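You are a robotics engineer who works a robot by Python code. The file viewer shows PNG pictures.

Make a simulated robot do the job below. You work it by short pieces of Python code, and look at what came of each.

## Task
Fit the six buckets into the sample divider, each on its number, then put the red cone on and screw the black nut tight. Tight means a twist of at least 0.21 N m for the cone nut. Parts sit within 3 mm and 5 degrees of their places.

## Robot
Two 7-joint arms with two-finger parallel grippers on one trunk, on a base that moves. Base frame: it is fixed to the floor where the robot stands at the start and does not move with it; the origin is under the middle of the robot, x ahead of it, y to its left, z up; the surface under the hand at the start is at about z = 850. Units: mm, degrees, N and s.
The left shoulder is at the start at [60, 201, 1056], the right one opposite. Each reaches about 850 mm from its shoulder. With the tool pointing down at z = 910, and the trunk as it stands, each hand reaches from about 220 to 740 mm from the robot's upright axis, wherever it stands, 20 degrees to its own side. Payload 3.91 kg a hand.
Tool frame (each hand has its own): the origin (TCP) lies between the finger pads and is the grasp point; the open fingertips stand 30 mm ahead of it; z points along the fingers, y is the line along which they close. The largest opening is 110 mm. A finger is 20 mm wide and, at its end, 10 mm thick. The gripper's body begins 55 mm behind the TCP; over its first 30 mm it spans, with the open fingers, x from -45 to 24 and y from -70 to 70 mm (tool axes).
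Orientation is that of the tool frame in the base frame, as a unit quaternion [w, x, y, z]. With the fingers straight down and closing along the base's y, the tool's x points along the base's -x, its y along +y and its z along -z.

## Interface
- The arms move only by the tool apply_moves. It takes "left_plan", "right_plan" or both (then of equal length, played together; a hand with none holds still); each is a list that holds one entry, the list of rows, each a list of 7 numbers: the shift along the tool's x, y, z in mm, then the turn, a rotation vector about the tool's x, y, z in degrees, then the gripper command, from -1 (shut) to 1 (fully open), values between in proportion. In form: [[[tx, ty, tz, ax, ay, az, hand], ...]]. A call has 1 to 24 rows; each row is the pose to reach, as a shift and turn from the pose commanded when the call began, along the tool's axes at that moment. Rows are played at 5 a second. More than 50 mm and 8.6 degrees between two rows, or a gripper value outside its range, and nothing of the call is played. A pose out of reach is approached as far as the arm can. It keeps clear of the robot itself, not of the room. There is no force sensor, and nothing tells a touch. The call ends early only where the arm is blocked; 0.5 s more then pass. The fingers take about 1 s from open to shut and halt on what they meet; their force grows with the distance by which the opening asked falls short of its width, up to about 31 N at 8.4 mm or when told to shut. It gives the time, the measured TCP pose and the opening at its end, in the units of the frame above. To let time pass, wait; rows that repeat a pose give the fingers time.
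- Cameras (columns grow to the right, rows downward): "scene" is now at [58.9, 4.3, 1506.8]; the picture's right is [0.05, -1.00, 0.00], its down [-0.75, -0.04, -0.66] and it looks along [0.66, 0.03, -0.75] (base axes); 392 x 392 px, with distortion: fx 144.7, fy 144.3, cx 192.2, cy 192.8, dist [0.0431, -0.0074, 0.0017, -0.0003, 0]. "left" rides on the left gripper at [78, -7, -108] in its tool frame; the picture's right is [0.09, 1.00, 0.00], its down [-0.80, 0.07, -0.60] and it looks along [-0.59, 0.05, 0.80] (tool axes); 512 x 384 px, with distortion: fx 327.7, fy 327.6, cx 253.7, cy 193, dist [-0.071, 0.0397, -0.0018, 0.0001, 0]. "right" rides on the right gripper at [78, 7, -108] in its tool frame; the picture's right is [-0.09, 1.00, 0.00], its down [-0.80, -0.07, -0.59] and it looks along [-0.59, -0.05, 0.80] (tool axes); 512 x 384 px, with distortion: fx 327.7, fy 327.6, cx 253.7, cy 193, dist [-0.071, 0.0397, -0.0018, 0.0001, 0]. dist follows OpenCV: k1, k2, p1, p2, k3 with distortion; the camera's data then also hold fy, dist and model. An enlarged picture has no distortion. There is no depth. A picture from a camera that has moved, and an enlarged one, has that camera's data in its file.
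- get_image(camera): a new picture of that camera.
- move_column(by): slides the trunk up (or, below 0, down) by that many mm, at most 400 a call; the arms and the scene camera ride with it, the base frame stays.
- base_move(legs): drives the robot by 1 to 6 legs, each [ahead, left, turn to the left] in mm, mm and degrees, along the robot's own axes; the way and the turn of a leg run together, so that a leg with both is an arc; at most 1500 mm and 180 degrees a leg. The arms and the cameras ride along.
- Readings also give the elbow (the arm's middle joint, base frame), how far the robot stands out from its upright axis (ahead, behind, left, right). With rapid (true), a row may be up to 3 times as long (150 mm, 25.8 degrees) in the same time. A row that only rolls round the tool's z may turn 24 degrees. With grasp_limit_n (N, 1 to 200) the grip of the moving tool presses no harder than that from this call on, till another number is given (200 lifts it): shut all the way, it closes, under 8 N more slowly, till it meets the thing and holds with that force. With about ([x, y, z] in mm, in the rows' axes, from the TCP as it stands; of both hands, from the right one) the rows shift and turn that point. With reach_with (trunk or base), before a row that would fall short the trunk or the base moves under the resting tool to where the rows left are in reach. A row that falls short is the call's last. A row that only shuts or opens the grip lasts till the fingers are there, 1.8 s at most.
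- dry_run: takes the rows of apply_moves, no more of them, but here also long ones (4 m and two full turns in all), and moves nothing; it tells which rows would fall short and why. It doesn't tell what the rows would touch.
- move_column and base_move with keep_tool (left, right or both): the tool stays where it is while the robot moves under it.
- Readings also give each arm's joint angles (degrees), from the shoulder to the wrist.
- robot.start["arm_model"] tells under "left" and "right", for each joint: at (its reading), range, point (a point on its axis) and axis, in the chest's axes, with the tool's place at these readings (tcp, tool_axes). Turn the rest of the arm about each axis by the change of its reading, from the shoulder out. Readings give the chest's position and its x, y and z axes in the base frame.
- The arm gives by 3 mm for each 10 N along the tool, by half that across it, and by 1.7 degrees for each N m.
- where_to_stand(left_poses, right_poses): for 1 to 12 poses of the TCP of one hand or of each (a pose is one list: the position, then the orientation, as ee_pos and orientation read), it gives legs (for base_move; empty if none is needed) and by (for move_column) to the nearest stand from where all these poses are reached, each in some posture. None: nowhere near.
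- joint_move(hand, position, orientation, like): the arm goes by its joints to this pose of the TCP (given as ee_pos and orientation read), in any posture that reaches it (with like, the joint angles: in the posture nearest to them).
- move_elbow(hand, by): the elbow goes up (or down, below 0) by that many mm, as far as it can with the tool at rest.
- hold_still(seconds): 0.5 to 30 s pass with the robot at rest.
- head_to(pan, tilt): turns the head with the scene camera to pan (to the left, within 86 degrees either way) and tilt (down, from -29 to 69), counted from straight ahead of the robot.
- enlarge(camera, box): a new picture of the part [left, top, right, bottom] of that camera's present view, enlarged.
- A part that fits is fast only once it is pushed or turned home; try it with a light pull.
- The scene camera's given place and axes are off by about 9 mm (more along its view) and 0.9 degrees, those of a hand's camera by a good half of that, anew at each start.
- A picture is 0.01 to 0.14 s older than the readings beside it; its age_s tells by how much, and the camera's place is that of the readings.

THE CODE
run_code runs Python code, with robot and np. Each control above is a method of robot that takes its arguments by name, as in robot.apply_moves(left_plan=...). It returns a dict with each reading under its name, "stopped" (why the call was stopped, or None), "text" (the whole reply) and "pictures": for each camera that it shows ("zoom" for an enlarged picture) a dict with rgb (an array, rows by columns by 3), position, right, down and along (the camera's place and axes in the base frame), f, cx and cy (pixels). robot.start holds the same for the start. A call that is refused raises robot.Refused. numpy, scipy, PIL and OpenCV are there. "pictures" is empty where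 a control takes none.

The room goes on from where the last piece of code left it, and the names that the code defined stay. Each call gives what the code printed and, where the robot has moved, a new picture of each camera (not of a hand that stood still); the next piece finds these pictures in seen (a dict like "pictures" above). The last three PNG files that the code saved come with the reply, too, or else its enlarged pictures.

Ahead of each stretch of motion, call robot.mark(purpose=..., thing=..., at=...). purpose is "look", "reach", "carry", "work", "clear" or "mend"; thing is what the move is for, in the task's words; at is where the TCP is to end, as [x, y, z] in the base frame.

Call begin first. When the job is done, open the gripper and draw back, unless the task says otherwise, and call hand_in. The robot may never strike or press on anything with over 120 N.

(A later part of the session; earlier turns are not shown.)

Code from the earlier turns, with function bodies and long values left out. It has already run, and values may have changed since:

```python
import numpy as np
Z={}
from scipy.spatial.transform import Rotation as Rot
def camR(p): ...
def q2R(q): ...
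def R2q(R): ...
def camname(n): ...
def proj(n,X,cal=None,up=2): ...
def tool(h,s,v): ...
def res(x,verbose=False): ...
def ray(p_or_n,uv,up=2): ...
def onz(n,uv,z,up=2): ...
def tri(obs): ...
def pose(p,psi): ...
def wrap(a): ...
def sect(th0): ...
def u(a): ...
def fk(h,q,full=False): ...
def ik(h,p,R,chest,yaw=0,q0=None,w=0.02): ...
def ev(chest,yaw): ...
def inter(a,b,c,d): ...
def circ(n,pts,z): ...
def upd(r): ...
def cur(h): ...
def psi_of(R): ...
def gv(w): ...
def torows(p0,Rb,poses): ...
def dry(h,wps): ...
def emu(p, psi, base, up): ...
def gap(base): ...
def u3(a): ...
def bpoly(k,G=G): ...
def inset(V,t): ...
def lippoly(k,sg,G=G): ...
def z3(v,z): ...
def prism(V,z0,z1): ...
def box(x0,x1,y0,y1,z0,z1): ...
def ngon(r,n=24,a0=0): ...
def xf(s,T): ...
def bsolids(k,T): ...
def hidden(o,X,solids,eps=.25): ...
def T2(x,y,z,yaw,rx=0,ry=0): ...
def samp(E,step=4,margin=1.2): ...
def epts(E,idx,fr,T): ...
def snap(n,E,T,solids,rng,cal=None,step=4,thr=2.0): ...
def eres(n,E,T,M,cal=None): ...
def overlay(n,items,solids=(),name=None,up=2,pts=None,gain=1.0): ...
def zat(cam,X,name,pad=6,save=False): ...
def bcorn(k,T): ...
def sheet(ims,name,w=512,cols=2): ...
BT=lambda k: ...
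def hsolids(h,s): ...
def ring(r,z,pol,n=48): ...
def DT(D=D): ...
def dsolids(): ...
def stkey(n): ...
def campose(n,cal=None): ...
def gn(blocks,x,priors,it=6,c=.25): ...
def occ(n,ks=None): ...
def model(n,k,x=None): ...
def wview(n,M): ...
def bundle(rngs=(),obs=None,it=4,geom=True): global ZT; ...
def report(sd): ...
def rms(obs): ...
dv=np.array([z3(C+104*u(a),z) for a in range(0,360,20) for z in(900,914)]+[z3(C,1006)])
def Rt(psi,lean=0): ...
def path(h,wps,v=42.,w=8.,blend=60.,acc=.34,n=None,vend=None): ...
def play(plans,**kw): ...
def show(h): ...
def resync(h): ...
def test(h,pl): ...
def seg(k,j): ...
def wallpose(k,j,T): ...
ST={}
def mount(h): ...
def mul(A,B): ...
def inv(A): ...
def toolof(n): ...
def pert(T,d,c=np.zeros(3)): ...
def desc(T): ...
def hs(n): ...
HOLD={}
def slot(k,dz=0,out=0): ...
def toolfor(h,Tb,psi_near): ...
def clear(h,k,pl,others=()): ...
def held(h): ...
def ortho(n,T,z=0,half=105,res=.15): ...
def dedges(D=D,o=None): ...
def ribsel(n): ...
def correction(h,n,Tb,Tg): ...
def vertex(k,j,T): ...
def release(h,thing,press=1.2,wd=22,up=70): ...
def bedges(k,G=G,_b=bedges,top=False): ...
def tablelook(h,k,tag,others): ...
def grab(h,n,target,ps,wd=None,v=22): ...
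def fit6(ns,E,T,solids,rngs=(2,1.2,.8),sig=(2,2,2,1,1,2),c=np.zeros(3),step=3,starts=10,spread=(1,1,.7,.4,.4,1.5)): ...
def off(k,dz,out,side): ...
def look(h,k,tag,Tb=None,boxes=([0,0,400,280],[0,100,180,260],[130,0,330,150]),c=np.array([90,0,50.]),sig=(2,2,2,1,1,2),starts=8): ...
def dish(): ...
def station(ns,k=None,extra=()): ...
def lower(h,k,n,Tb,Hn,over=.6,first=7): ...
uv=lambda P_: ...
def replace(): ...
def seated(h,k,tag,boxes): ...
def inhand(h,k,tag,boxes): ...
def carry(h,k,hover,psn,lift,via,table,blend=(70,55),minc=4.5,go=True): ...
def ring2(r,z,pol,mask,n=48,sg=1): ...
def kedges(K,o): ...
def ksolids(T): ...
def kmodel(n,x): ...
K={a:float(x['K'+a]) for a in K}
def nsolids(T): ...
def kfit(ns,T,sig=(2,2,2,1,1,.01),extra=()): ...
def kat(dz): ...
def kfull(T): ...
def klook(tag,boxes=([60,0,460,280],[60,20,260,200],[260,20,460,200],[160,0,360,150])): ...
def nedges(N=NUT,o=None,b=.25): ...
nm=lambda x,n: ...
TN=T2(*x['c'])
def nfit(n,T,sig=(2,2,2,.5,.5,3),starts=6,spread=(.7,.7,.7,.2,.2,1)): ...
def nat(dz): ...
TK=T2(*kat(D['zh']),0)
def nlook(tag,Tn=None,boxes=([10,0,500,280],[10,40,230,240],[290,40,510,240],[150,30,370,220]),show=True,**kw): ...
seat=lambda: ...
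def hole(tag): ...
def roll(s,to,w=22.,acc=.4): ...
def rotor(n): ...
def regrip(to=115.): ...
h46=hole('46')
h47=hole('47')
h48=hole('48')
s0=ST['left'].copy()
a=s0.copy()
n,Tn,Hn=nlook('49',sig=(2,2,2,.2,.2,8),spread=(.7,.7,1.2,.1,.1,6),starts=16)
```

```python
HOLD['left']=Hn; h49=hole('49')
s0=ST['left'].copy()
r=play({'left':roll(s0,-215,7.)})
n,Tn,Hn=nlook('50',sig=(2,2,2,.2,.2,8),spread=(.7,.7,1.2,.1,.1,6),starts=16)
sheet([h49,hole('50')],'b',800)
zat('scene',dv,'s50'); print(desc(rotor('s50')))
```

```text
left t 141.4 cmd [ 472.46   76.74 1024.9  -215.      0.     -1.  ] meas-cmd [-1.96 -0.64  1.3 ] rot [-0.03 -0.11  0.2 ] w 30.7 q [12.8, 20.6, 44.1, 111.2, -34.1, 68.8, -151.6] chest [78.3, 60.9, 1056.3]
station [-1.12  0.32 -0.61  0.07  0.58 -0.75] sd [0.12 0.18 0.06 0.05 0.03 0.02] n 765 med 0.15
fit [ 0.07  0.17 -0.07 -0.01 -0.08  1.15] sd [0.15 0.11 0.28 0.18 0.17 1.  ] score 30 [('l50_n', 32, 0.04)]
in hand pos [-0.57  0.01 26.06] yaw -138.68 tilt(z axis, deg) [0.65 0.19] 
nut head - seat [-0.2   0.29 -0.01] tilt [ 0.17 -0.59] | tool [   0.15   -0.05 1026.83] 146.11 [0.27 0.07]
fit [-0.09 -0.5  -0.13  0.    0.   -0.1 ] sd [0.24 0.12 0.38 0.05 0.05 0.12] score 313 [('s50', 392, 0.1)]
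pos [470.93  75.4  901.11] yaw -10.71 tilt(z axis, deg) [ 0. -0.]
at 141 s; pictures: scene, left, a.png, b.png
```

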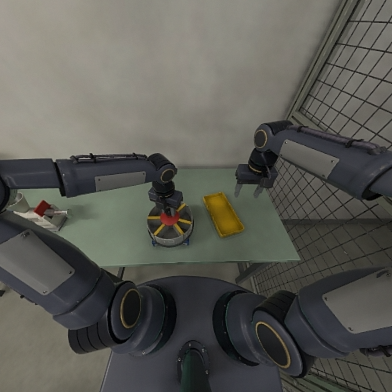

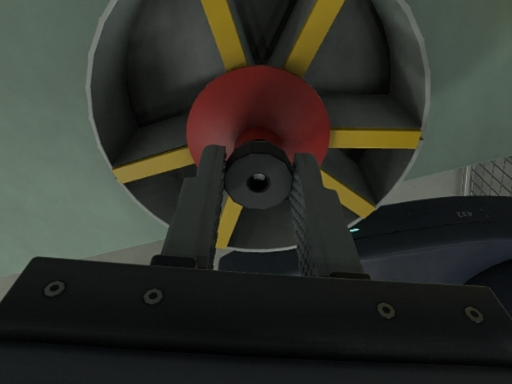

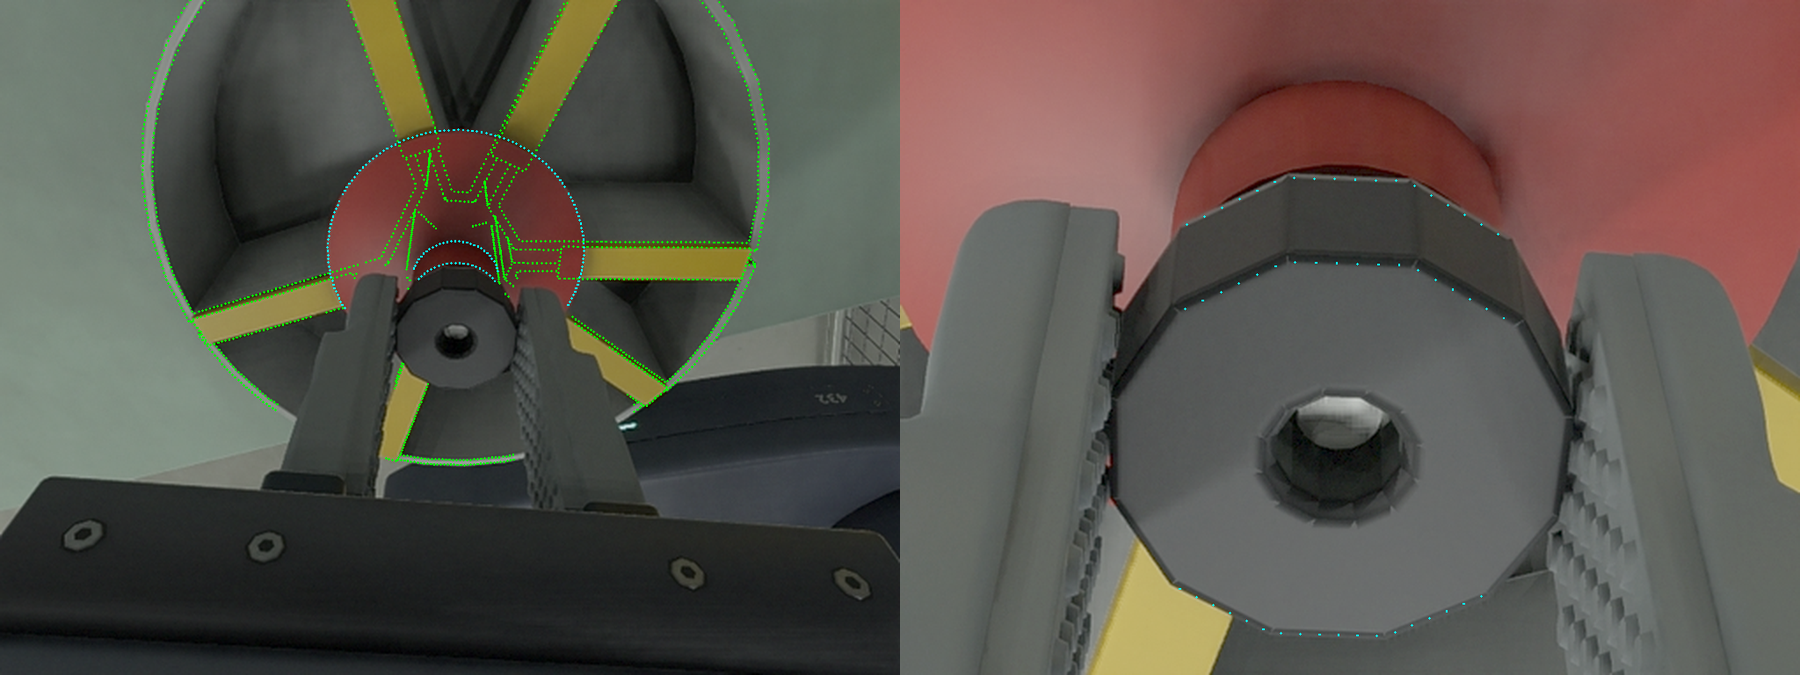

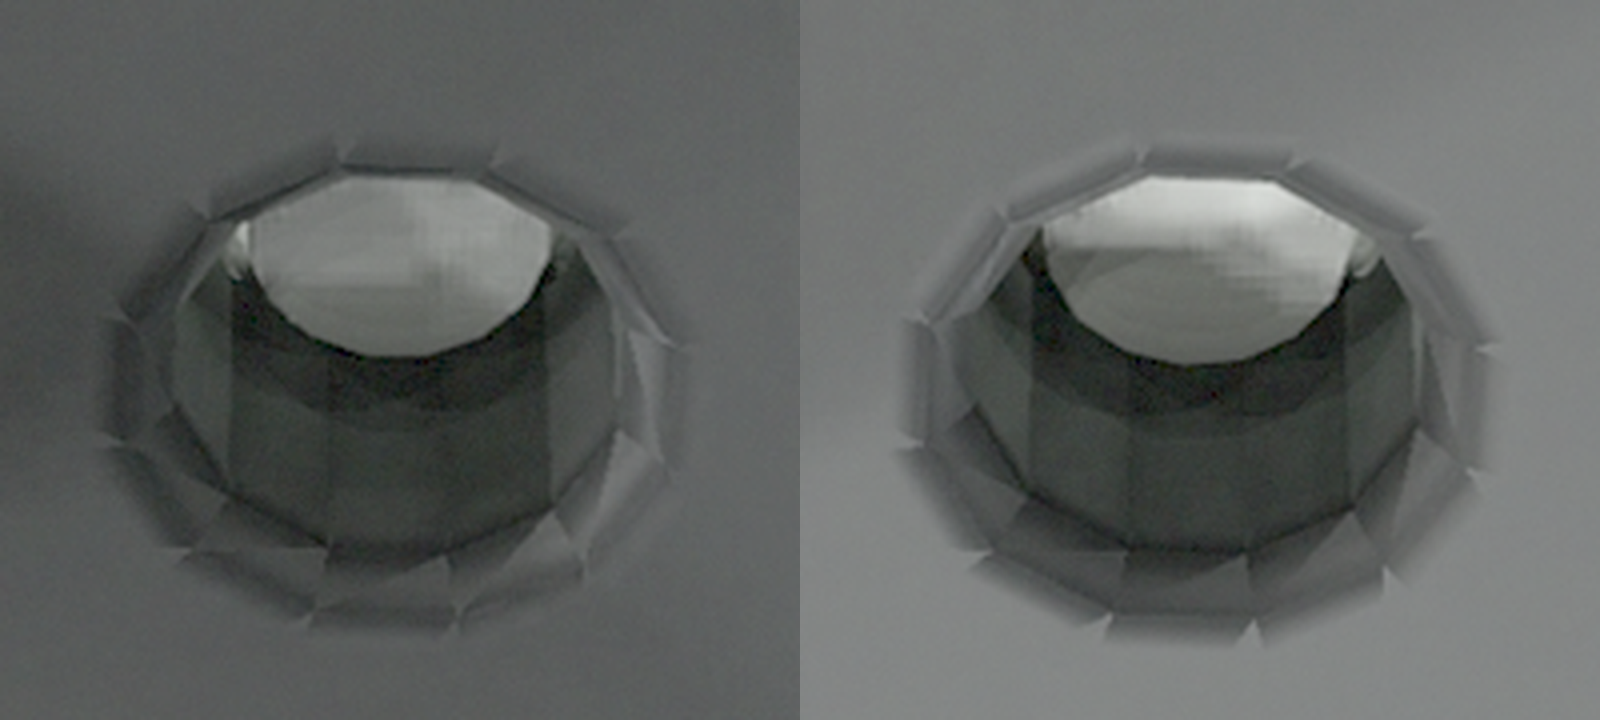

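```python
HOLD['left']=Hn; h50=hole('50')
pl=regrip(115.); a=pl[-1].copy(); 
r=play({'left':pl})
s0=ST['left'].copy(); a=s0.copy(); a[2]-=.4
r=play({'left':np.vstack([a,roll(a,15,9.)])})
n,Tn,Hn=nlook('51',sig=(2,2,2,.2,.2,8),spread=(.7,.7,1.2,.1,.1,6),starts=16)
sheet([h50,hole('51')],'b',800)
zat('scene',dv,'s51'); print(desc(rotor('s51')))
```

```text
left t 146.7 cmd [ 472.46   76.74 1024.9   115.      0.     -1.  ] meas-cmd [-2.36 -0.24  1.2 ] rot [ 0.23 -0.28 -0.09] w 31.2 q [-28.5, 15.9, -5.6, 111.1, -19.5, 62.3, 164.3] chest [78.2, 61.4, 1056.0]
left t 149.9 cmd [ 472.46   76.74 1024.5    15.      0.     -1.  ] meas-cmd [-1.86 -0.34  1.3 ] rot [-0.21 -0.14 -0.05] w 31.2 q [-16.9, 15.9, 7.6, 111.2, -22.9, 63.3, 67.4] chest [78.4, 61.2, 1055.9]
station [-0.63  0.39  0.46 -0.05  0.09 -0.35] sd [0.11 0.15 0.05 0.04 0.03 0.02] n 764 med 0.08
fit [-1.02 -0.02  0.45 -0.03 -0.4  -0.91] sd [0.16 0.09 0.26 0.19 0.18 1.08] score 27 [('l51_n', 36, 0.1)]
in hand pos [ 0.38  0.23 25.61] yaw -137.77 tilt(z axis, deg) [1.02 0.35] 
nut head - seat [ 0.04  0.26 -0.43] tilt [-1.4   0.35] | tool [   0.33    0.26 1025.97] 15.25 [ 0.32 -0.28]
fit [-0.04 -0.14 -0.14  0.   -0.   -0.04] sd [0.25 0.12 0.38 0.05 0.05 0.11] score 346 [('s51', 435, 0.1)]
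pos [470.98  75.76 901.09] yaw -10.66 tilt(z axis, deg) [-0. -0.]
at 150 s; pictures: scene, left, a.png, b.png
```

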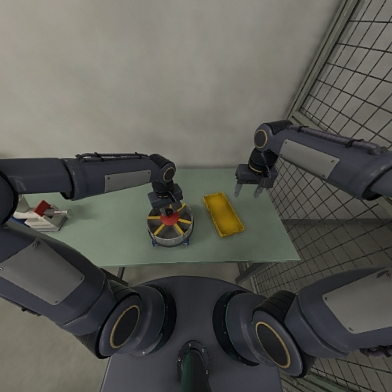

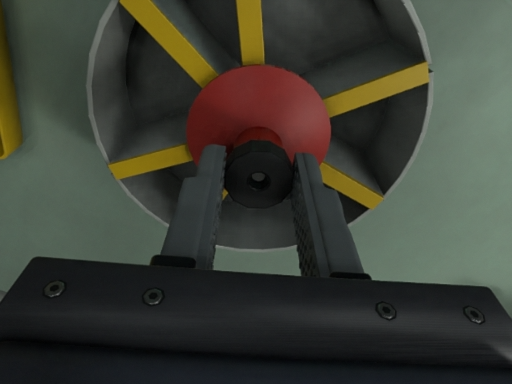

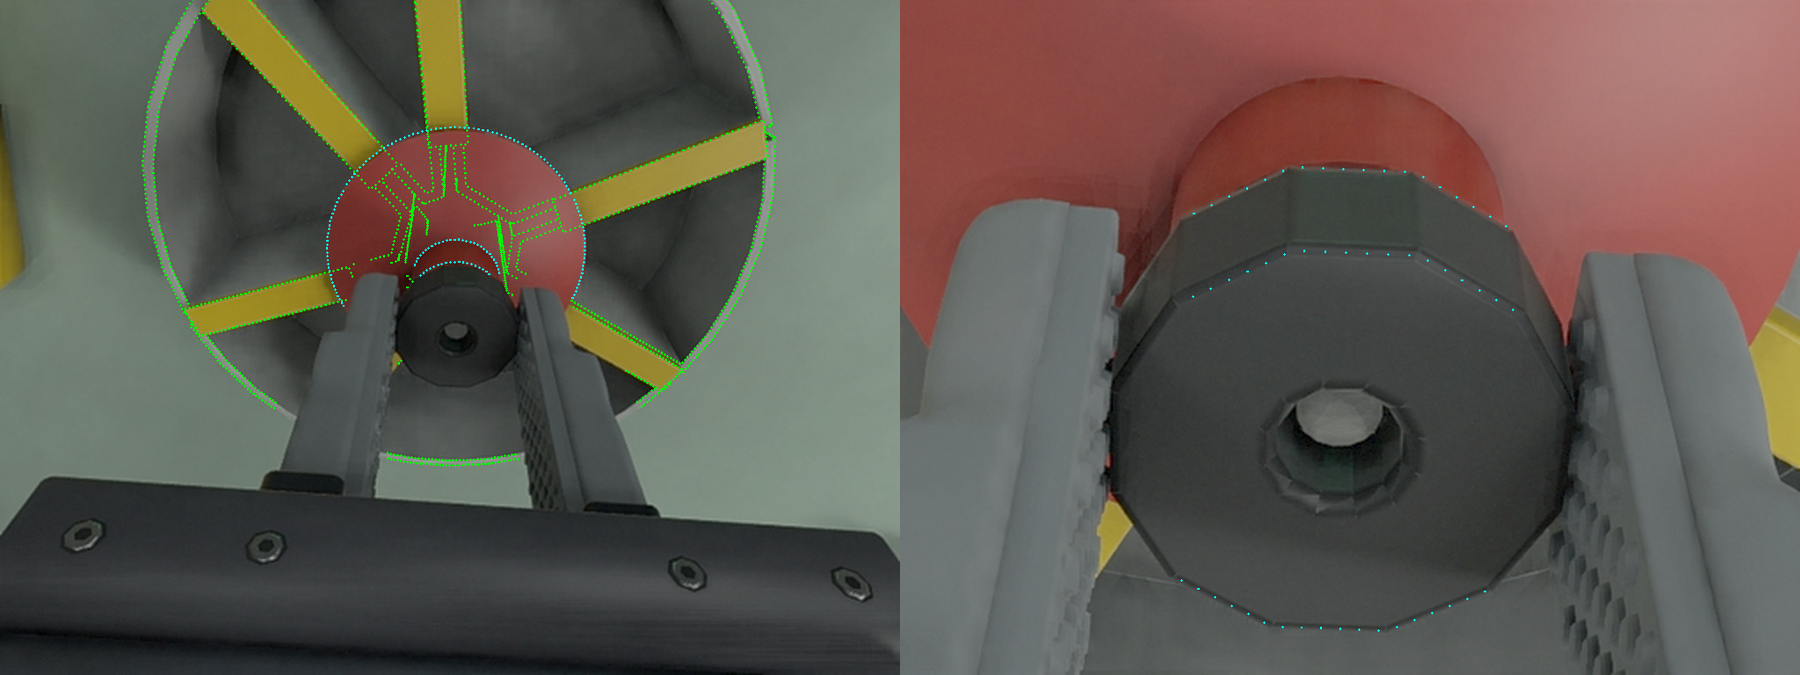

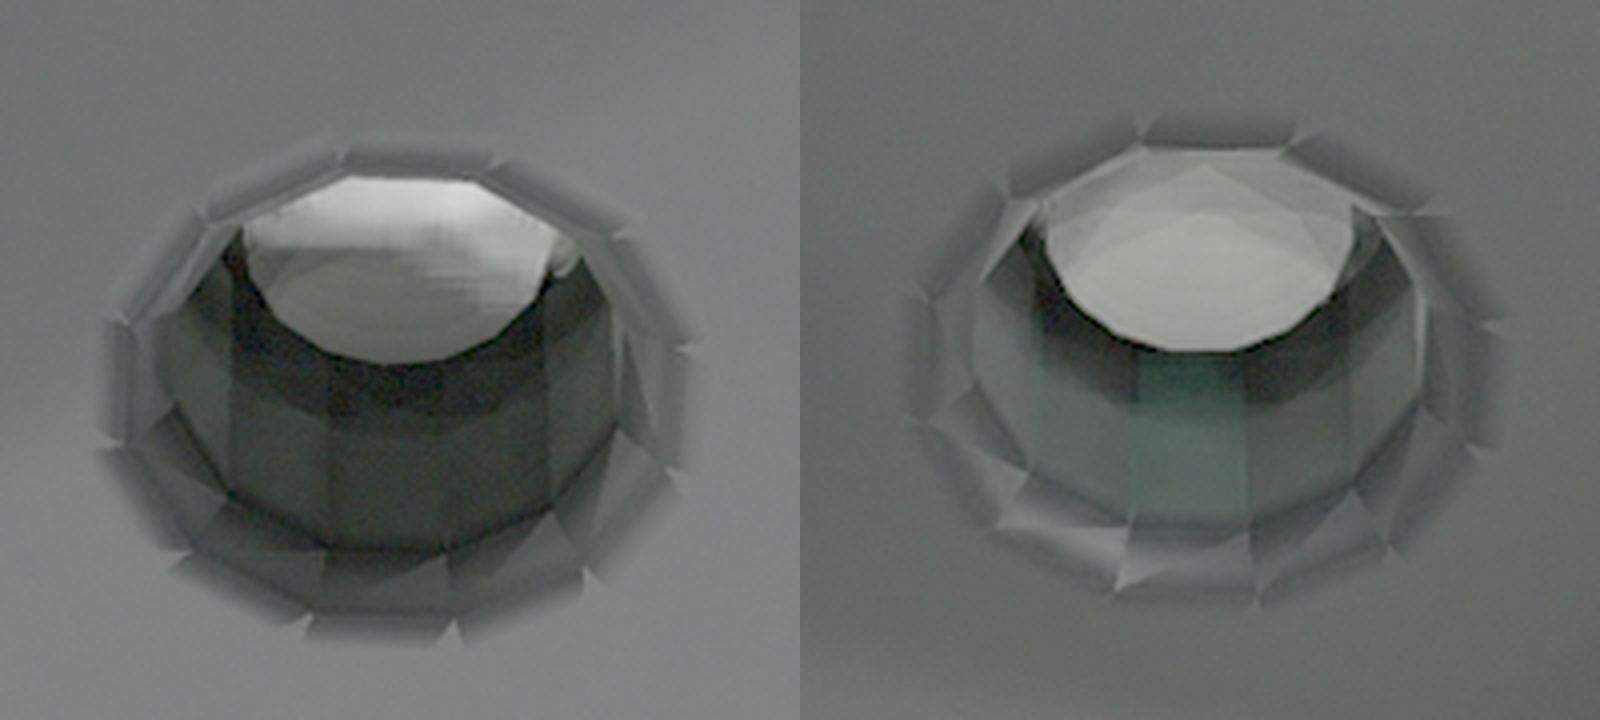

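```python
HOLD['left']=Hn; h51=hole('51')
s0=ST['left'].copy(); a=s0.copy(); a[2]-=.4
r=play({'left':np.vstack([a,roll(a,-95,9.)])})
n,Tn,Hn=nlook('52',sig=(2,2,2,.2,.2,8),spread=(.7,.7,1.2,.1,.1,6),starts=16)
sheet([h51,hole('52')],'b',800)
zat('scene',dv,'s52'); print(desc(rotor('s52')))
```

```text
left t 153.3 cmd [ 472.46   76.74 1024.1   -95.      0.     -1.  ] meas-cmd [-2.06 -1.44  0.7 ] rot [-0.09 -0.24 -0.27] w 31.2 q [-4.4, 16.9, 22.6, 111.3, -27.1, 64.9, -38.8] chest [78.3, 61.0, 1056.0]
station [-1.37 -0.69  0.48 -0.43  0.38 -0.34] sd [0.11 0.16 0.05 0.04 0.03 0.02] n 744 med 0.11
fit [-0.23 -0.49 -0.32  0.06 -0.17  0.46] sd [0.07 0.16 0.25 0.17 0.19 1.03] score 31 [('l52_n', 36, 0.05)]
in hand pos [-0.12  0.07 25.93] yaw -138.22 tilt(z axis, deg) [0.95 0.17] 
nut head - seat [-0.31 -0.64 -1.29] tilt [-0.03  1.42] | tool [  -0.49   -0.29 1025.43] -94.81 [ 0.28 -0.49]
fit [-0.01 -0.19 -0.13  0.   -0.   -0.04] sd [0.24 0.12 0.38 0.05 0.05 0.11] score 331 [('s52', 417, 0.1)]
pos [471.01  75.71 901.1 ] yaw -10.66 tilt(z axis, deg) [-0. -0.]
at 153 s; pictures: scene, left, a.png, b.png
```

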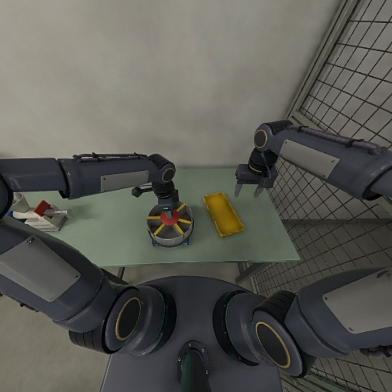

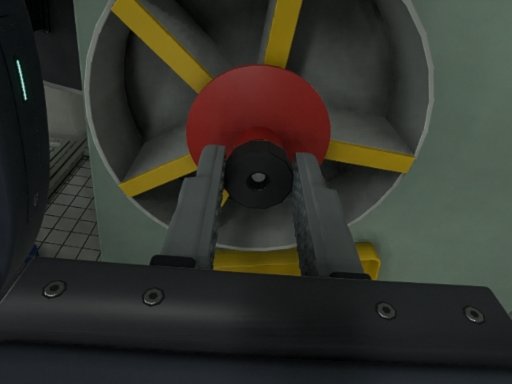

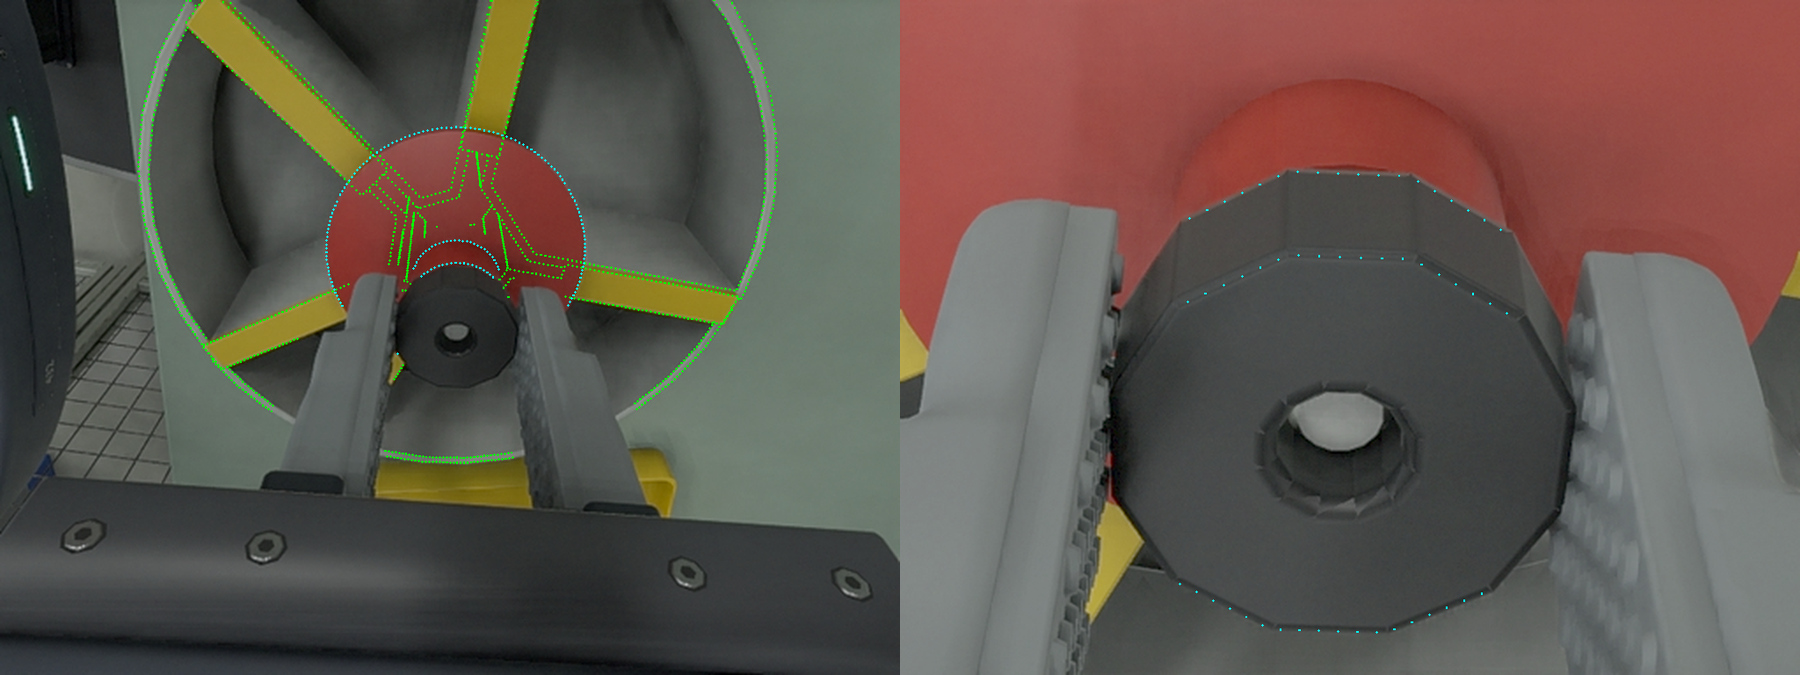

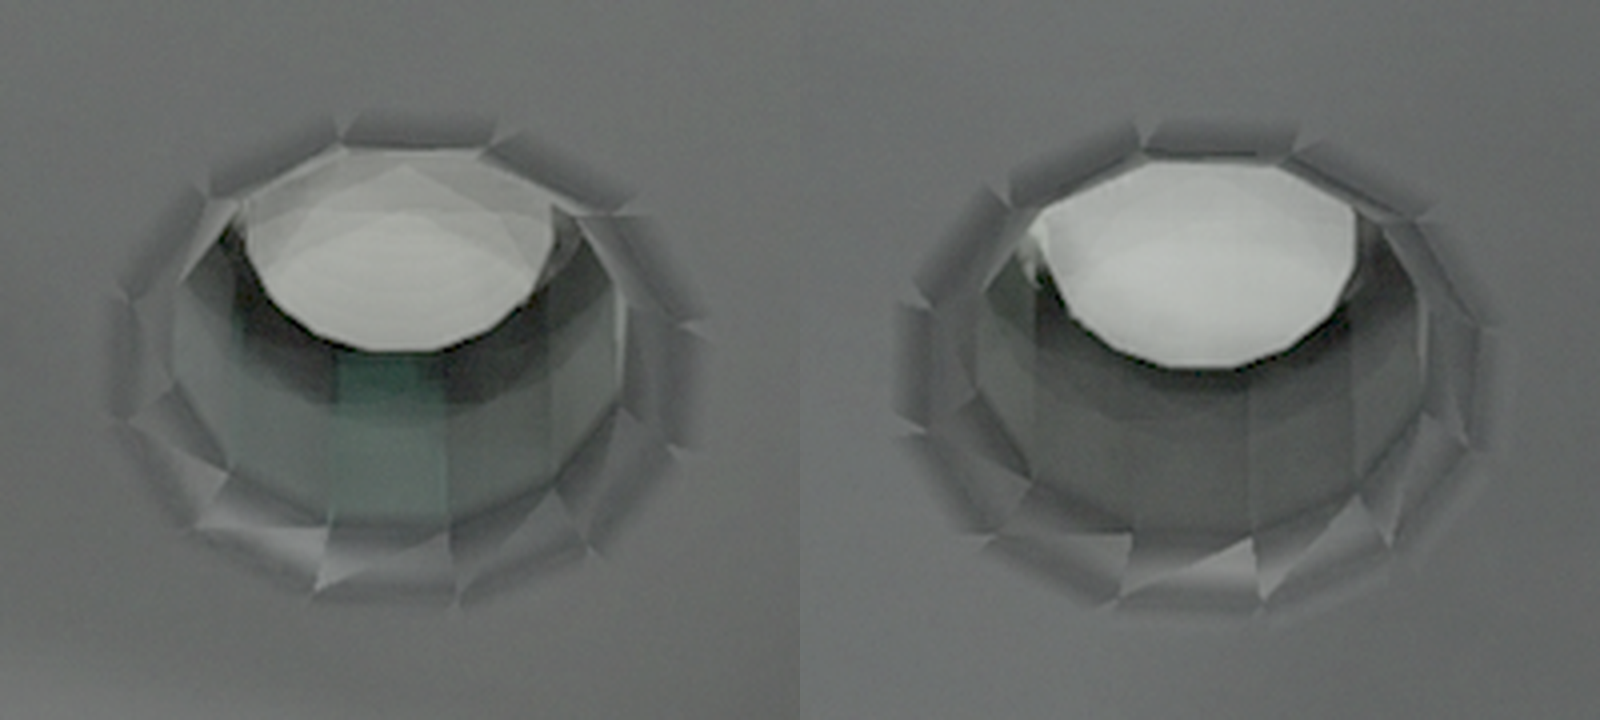

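```python
HOLD['left']=Hn; h52=hole('52')
s0=ST['left'].copy(); a=s0.copy(); a[2]-=.3
r=play({'left':np.vstack([a,roll(a,-205,9.)])})
n,Tn,Hn=nlook('53',sig=(2,2,2,.2,.2,8),spread=(.7,.7,1.2,.1,.1,6),starts=16)
sheet([h52,hole('53')],'b',800)
zat('scene',dv,'s53'); print(desc(rotor('s53')))
o=TK[1].T@(campose('l53_3')[0]-TK[0]); Ek=kedges(K,o)
Tk=fit6(['l53_3','l53_n'],Ek,TK,lambda n_,T:hs(n_)+nsolids(Tn)+ksolids(T),sig=(1,1,1,.2,.2,.01),c=np.array([0,0,14.]),starts=4,spread=(.5,.5,.5,.1,.1,0)); print('cone',Tk[0]-TK[0])
```

```text
left t 156.6 cmd [ 472.46   76.74 1023.8  -205.      0.     -1.  ] meas-cmd [-2.16 -0.94  0.6 ] rot [-0.22  0.05  0.29] w 31.2 q [11.4, 20.3, 41.9, 111.2, -33.3, 68.1, -142.4] chest [79.5, 61.8, 1056.4]
station [-1.01  1.21  0.28  0.04  0.25 -0.15] sd [0.12 0.17 0.05 0.05 0.03 0.02] n 593 med 0.12
fit [-0.15 -0.02 -0.18 -0.05 -0.12  0.21] sd [0.18 0.09 0.34 0.19 0.16 0.97] score 27 [('l53_n', 27, 0.02)]
in hand pos [-0.23  0.14 26.12] yaw -138.43 tilt(z axis, deg) [0.82 0.17] 
nut head - seat [-0.18  0.27 -1.4 ] tilt [ 0.76 -0.27] | tool [   0.13    0.4  1025.5 ] 155.49 [-0.09 -0.21]
fit [-0.04 -0.22 -0.14  0.   -0.   -0.08] sd [0.24 0.12 0.38 0.05 0.05 0.12] score 308 [('s53', 388, 0.1)]
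pos [470.99  75.67 901.09] yaw -10.69 tilt(z axis, deg) [-0. -0.]
fit [ 0.6   0.02  0.94 -0.13 -0.22  0.  ] sd [0.06 0.04 0.16 0.11 0.13 0.01] score 51 [('l53_3', 44, 0.09), ('l53_n', 16, 0.07)]
cone [ 0.65 -0.02  0.94]
at 157 s; pictures: scene, left, a.png, b.png
```

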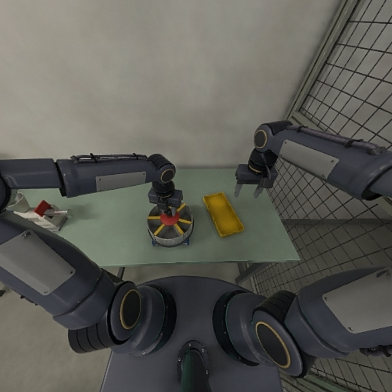

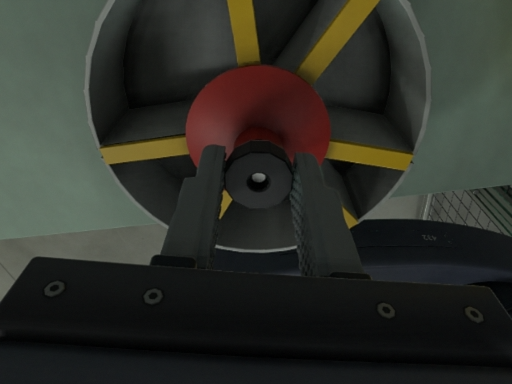

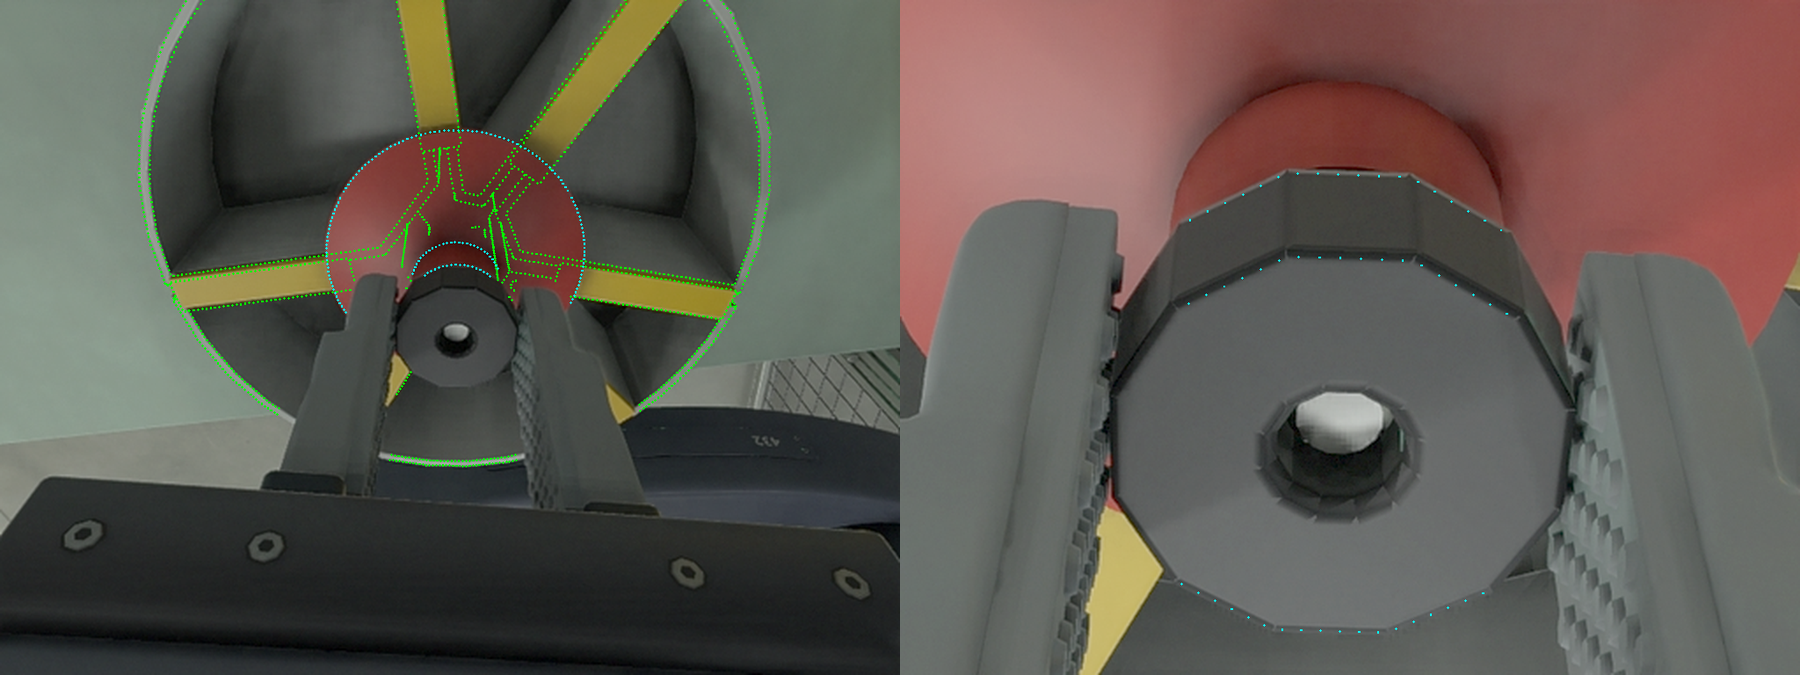

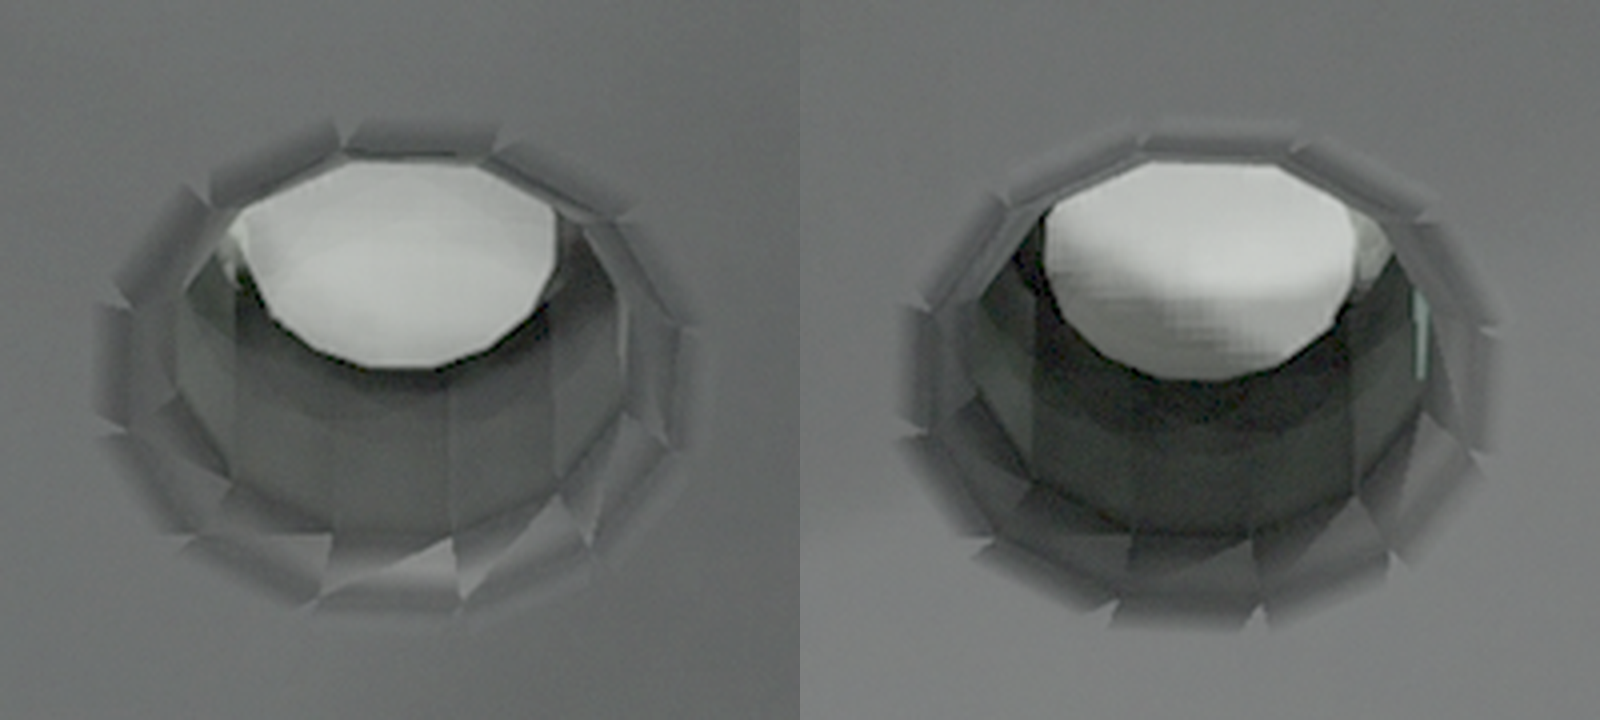

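```python
def rad(n,uv,up,Tn_,dz):
    o,d=ray(n,uv,up); o=Tn_[1].T@(o-Tn_[0]); d=Tn_[1].T@d; X=o+d*(-dz-o[2])/d[2]; return round(float(np.hypot(*X[:2])),2)
T40,_=nfit('l40_n',mul(toolof('l40_n'),(np.array([-.2,.2,26.7]),HOLD['left'][1]@Rot.from_euler('z',-3,degrees=True).as_matrix())),sig=(2,2,2,.2,.2,4))
T37,_=nfit('l37_nut',TN,sig=(2,2,2,.2,.2,4))
for dz in(-1,0,1,2,3,4,5,6,7): print(dz,'collar',rad('l37_b',(617,384),2.5,T37,dz),rad('l40_h',(497,329),2,T40,dz),'| bore end',rad('l37_b',(603,432),2.5,T37,dz),rad('l40_h',(488,348),2,T40,dz))
print(T37[0],TN[0])
```

```text
fit [-0.03  0.26 -0.26 -0.1  -0.01 -0.38] sd [0.1  0.14 0.25 0.17 0.18 0.95] score 35 [('l40_n', 36, 0.02)]
fit [ 0.02  0.05 -0.13  0.08  0.02  0.14] sd [0.05 0.12 0.3  0.18 0.18 0.86] score 67 [('l37_nut', 68, 0.03)]
-1 collar 2.08 3.07 | bore end 4.21 3.99
0 collar 2.52 3.69 | bore end 4.66 4.62
1 collar 2.96 4.32 | bore end 5.11 5.26
2 collar 3.4 4.95 | bore end 5.56 5.89
3 collar 3.84 5.58 | bore end 6.01 6.52
4 collar 4.28 6.21 | bore end 6.46 7.16
5 collar 4.72 6.84 | bore end 6.9 7.79
6 collar 5.16 7.46 | bore end 7.35 8.43
7 collar 5.6 8.09 | bore end 7.8 9.06
[456.77 444.46 857.35] [456.75 444.4  857.48]
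at 157 s; pictures: none, as the robot has not moved
```

```python
HOLD['left']=Hn; h53=hole('53')
def studtop(n,Tn_,y):
    uv=((1200-800)/4+150,y/4+110); 
    for dz in np.arange(-12,2,.02):
        o,d=ray(n,uv,1); o=Tn_[1].T@(o-Tn_[0]); d=Tn_[1].T@d; X=o+d*(-dz-o[2])/d[2]
        if X[:2]@(-o[:2]/np.linalg.norm(o[:2]))>3.0: return -dz
print('stud top above head underside',studtop('l53_h',Tn,381))
r=play({'left':regrip(125.)})
s0=ST['left'].copy(); a=s0.copy(); a[2]-=.3
r=play({'left':np.vstack([a,roll(a,20,9.)])})
n,Tn,Hn=nlook('54',sig=(2,2,2,.2,.2,8),spread=(.7,.7,1.2,.1,.1,6),starts=16)
sheet([h53,hole('54')],'b',800)
zat('scene',dv,'s54'); print(desc(rotor('s54')))
```

```text
stud top above head underside 6.600000000000115
left t 161.9 cmd [ 472.46   76.74 1023.8   125.      0.     -1.  ] meas-cmd [-1.76 -0.84  0.5 ] rot [ 0.1  -0.05 -0.03] w 31.1 q [-30.0, 16.2, -7.8, 111.2, -18.7, 61.9, 173.4] chest [77.8, 61.2, 1056.2]
left t 165.4 cmd [ 472.46   76.74 1023.5    20.      0.     -1.  ] meas-cmd [-1.26 -0.94  0.4 ] rot [-0.21 -0.15  0.15] w 31.1 q [-18.0, 16.1, 6.4, 111.3, -22.6, 63.0, 72.2] chest [78.3, 61.2, 1056.2]
station [ 0.07  0.81 -0.89 -0.03 -0.08 -0.15] sd [0.11 0.15 0.05 0.04 0.03 0.02] n 722 med 0.08
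fit [-0.35 -0.02  0.6   0.01 -0.41 -0.1 ] sd [0.15 0.09 0.25 0.18 0.18 1.05] score 29 [('l54_n', 36, 0.09)]
in hand pos [ 0.07  0.23 25.51] yaw -138.33 tilt(z axis, deg) [1.21 0.3 ] 
nut head - seat [ 0.34  0.35 -1.93] tilt [-1.45  0.04] | tool [   0.38    0.23 1024.37] 20.08 [ 0.21 -0.17]
fit [-0.06 -0.15 -0.11  0.   -0.   -0.07] sd [0.24 0.12 0.39 0.05 0.05 0.11] score 326 [('s54', 408, 0.1)]
pos [470.96  75.75 901.12] yaw -10.69 tilt(z axis, deg) [-0. -0.]
at 165 s; pictures: scene, left, a.png, b.png
```

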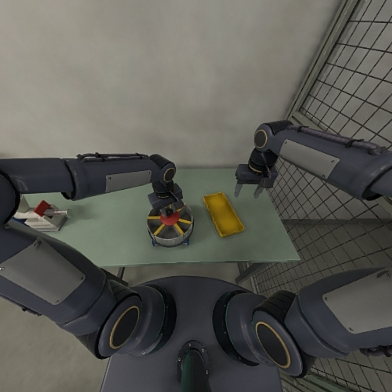

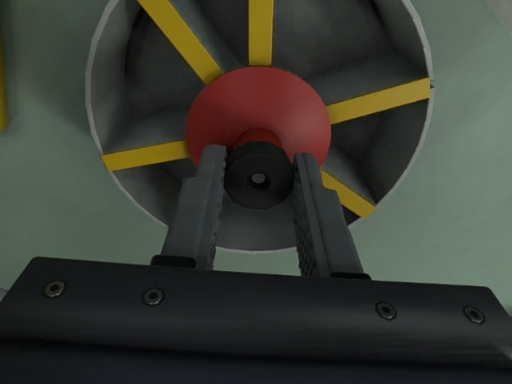

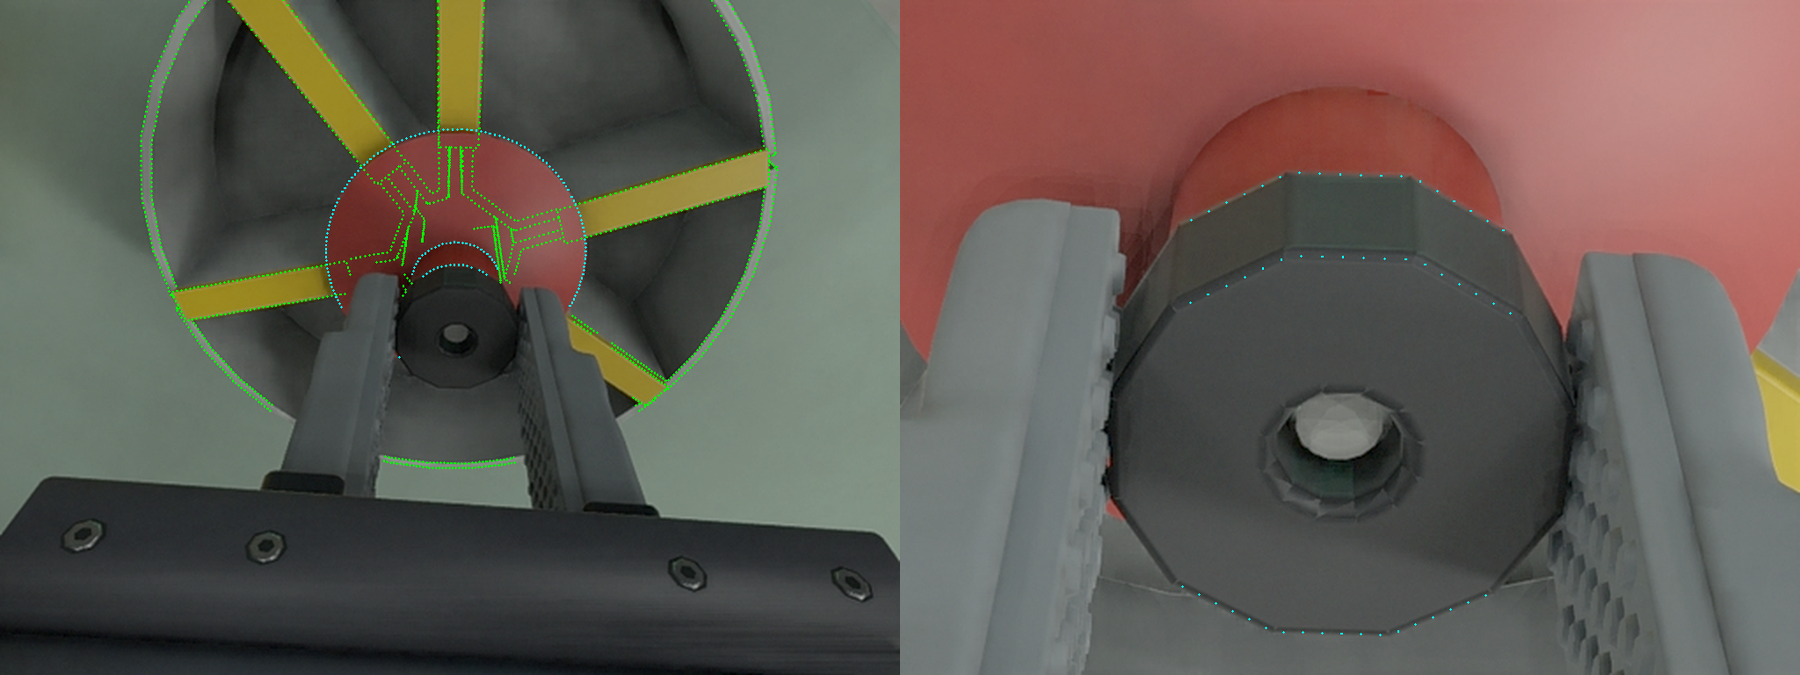

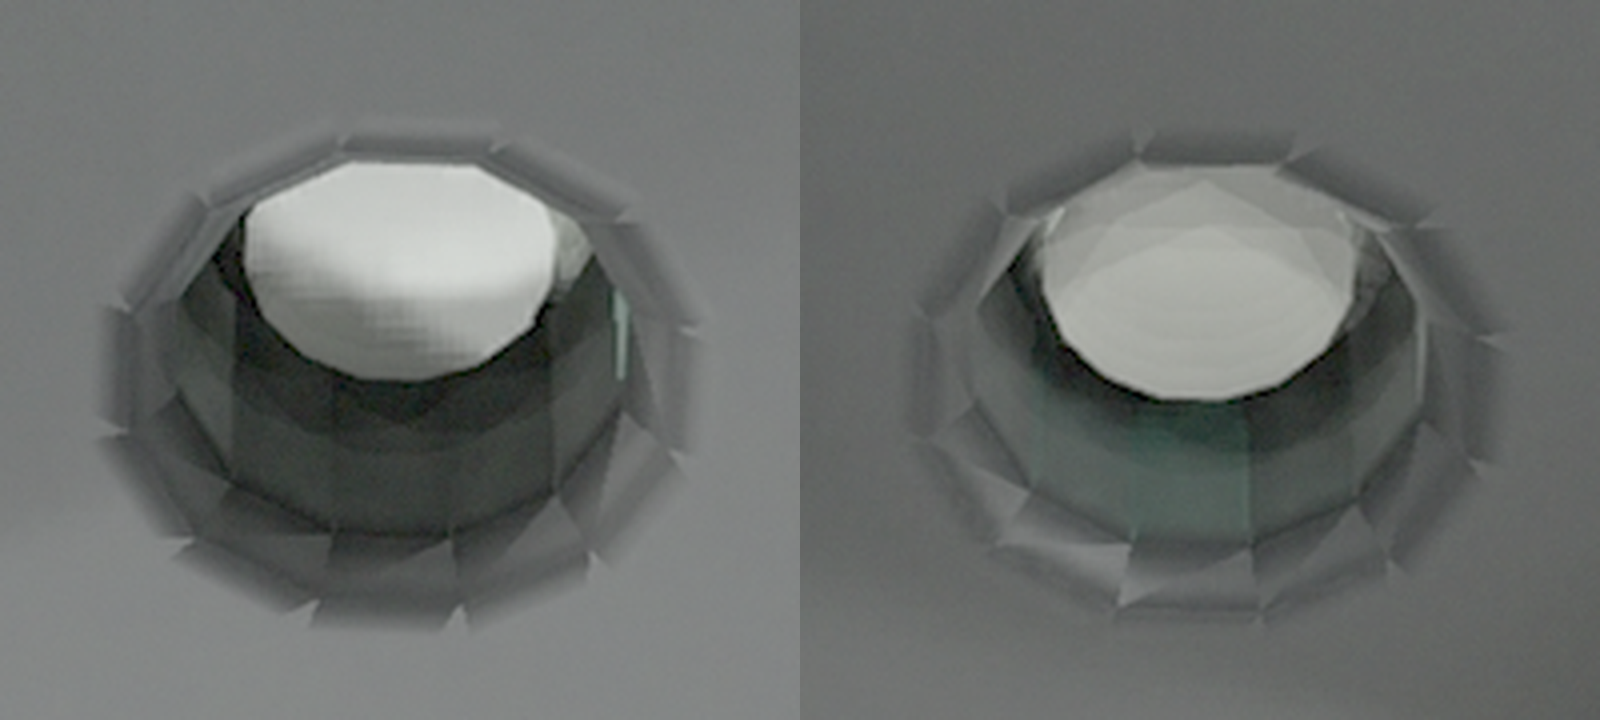

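```python
HOLD['left']=Hn; h54=hole('54')
s0=ST['left'].copy(); a=s0.copy(); a[2]-=.3
r=play({'left':np.vstack([a,roll(a,-90,9.)])})
n,Tn,Hn=nlook('55',sig=(2,2,2,.2,.2,8),spread=(.7,.7,1.2,.1,.1,6),starts=16)
sheet([h54,hole('55')],'b',800)
zat('scene',dv,'s55'); print(desc(rotor('s55')))
```

```text
left t 168.9 cmd [ 472.46   76.74 1023.2   -90.      0.     -1.  ] meas-cmd [-1.46 -0.64  0.7 ] rot [0.24 0.08 0.49] w 30.3 q [-5.4, 17.2, 21.3, 111.1, -26.8, 65.0, -33.3] chest [77.9, 61.4, 1056.3]
station [-1.42  0.07 -0.56 -0.28  0.18  0.03] sd [0.1  0.15 0.05 0.04 0.03 0.02] n 708 med 0.1
fit [ -0.24  -0.75   0.13   0.01  -0.14 -24.19] sd [0.08 0.16 0.25 0.17 0.19 1.02] score 29 [('l55_n', 35, 0.06)]
in hand pos [-0.66 -0.06 25.38] yaw -114.14 tilt(z axis, deg) [1.01 0.66] 
nut head - seat [-0.33 -0.3  -1.83] tilt [0.6  1.08] | tool [  -0.3     0.39 1024.33] -89.38 [ 0.04 -0.06]
fit [-0.01 -0.17 -0.14  0.   -0.   -0.06] sd [0.24 0.12 0.38 0.05 0.05 0.11] score 311 [('s55', 396, 0.1)]
pos [471.01  75.73 901.1 ] yaw -10.68 tilt(z axis, deg) [-0. -0.]
at 169 s; pictures: scene, left, a.png, b.png
```

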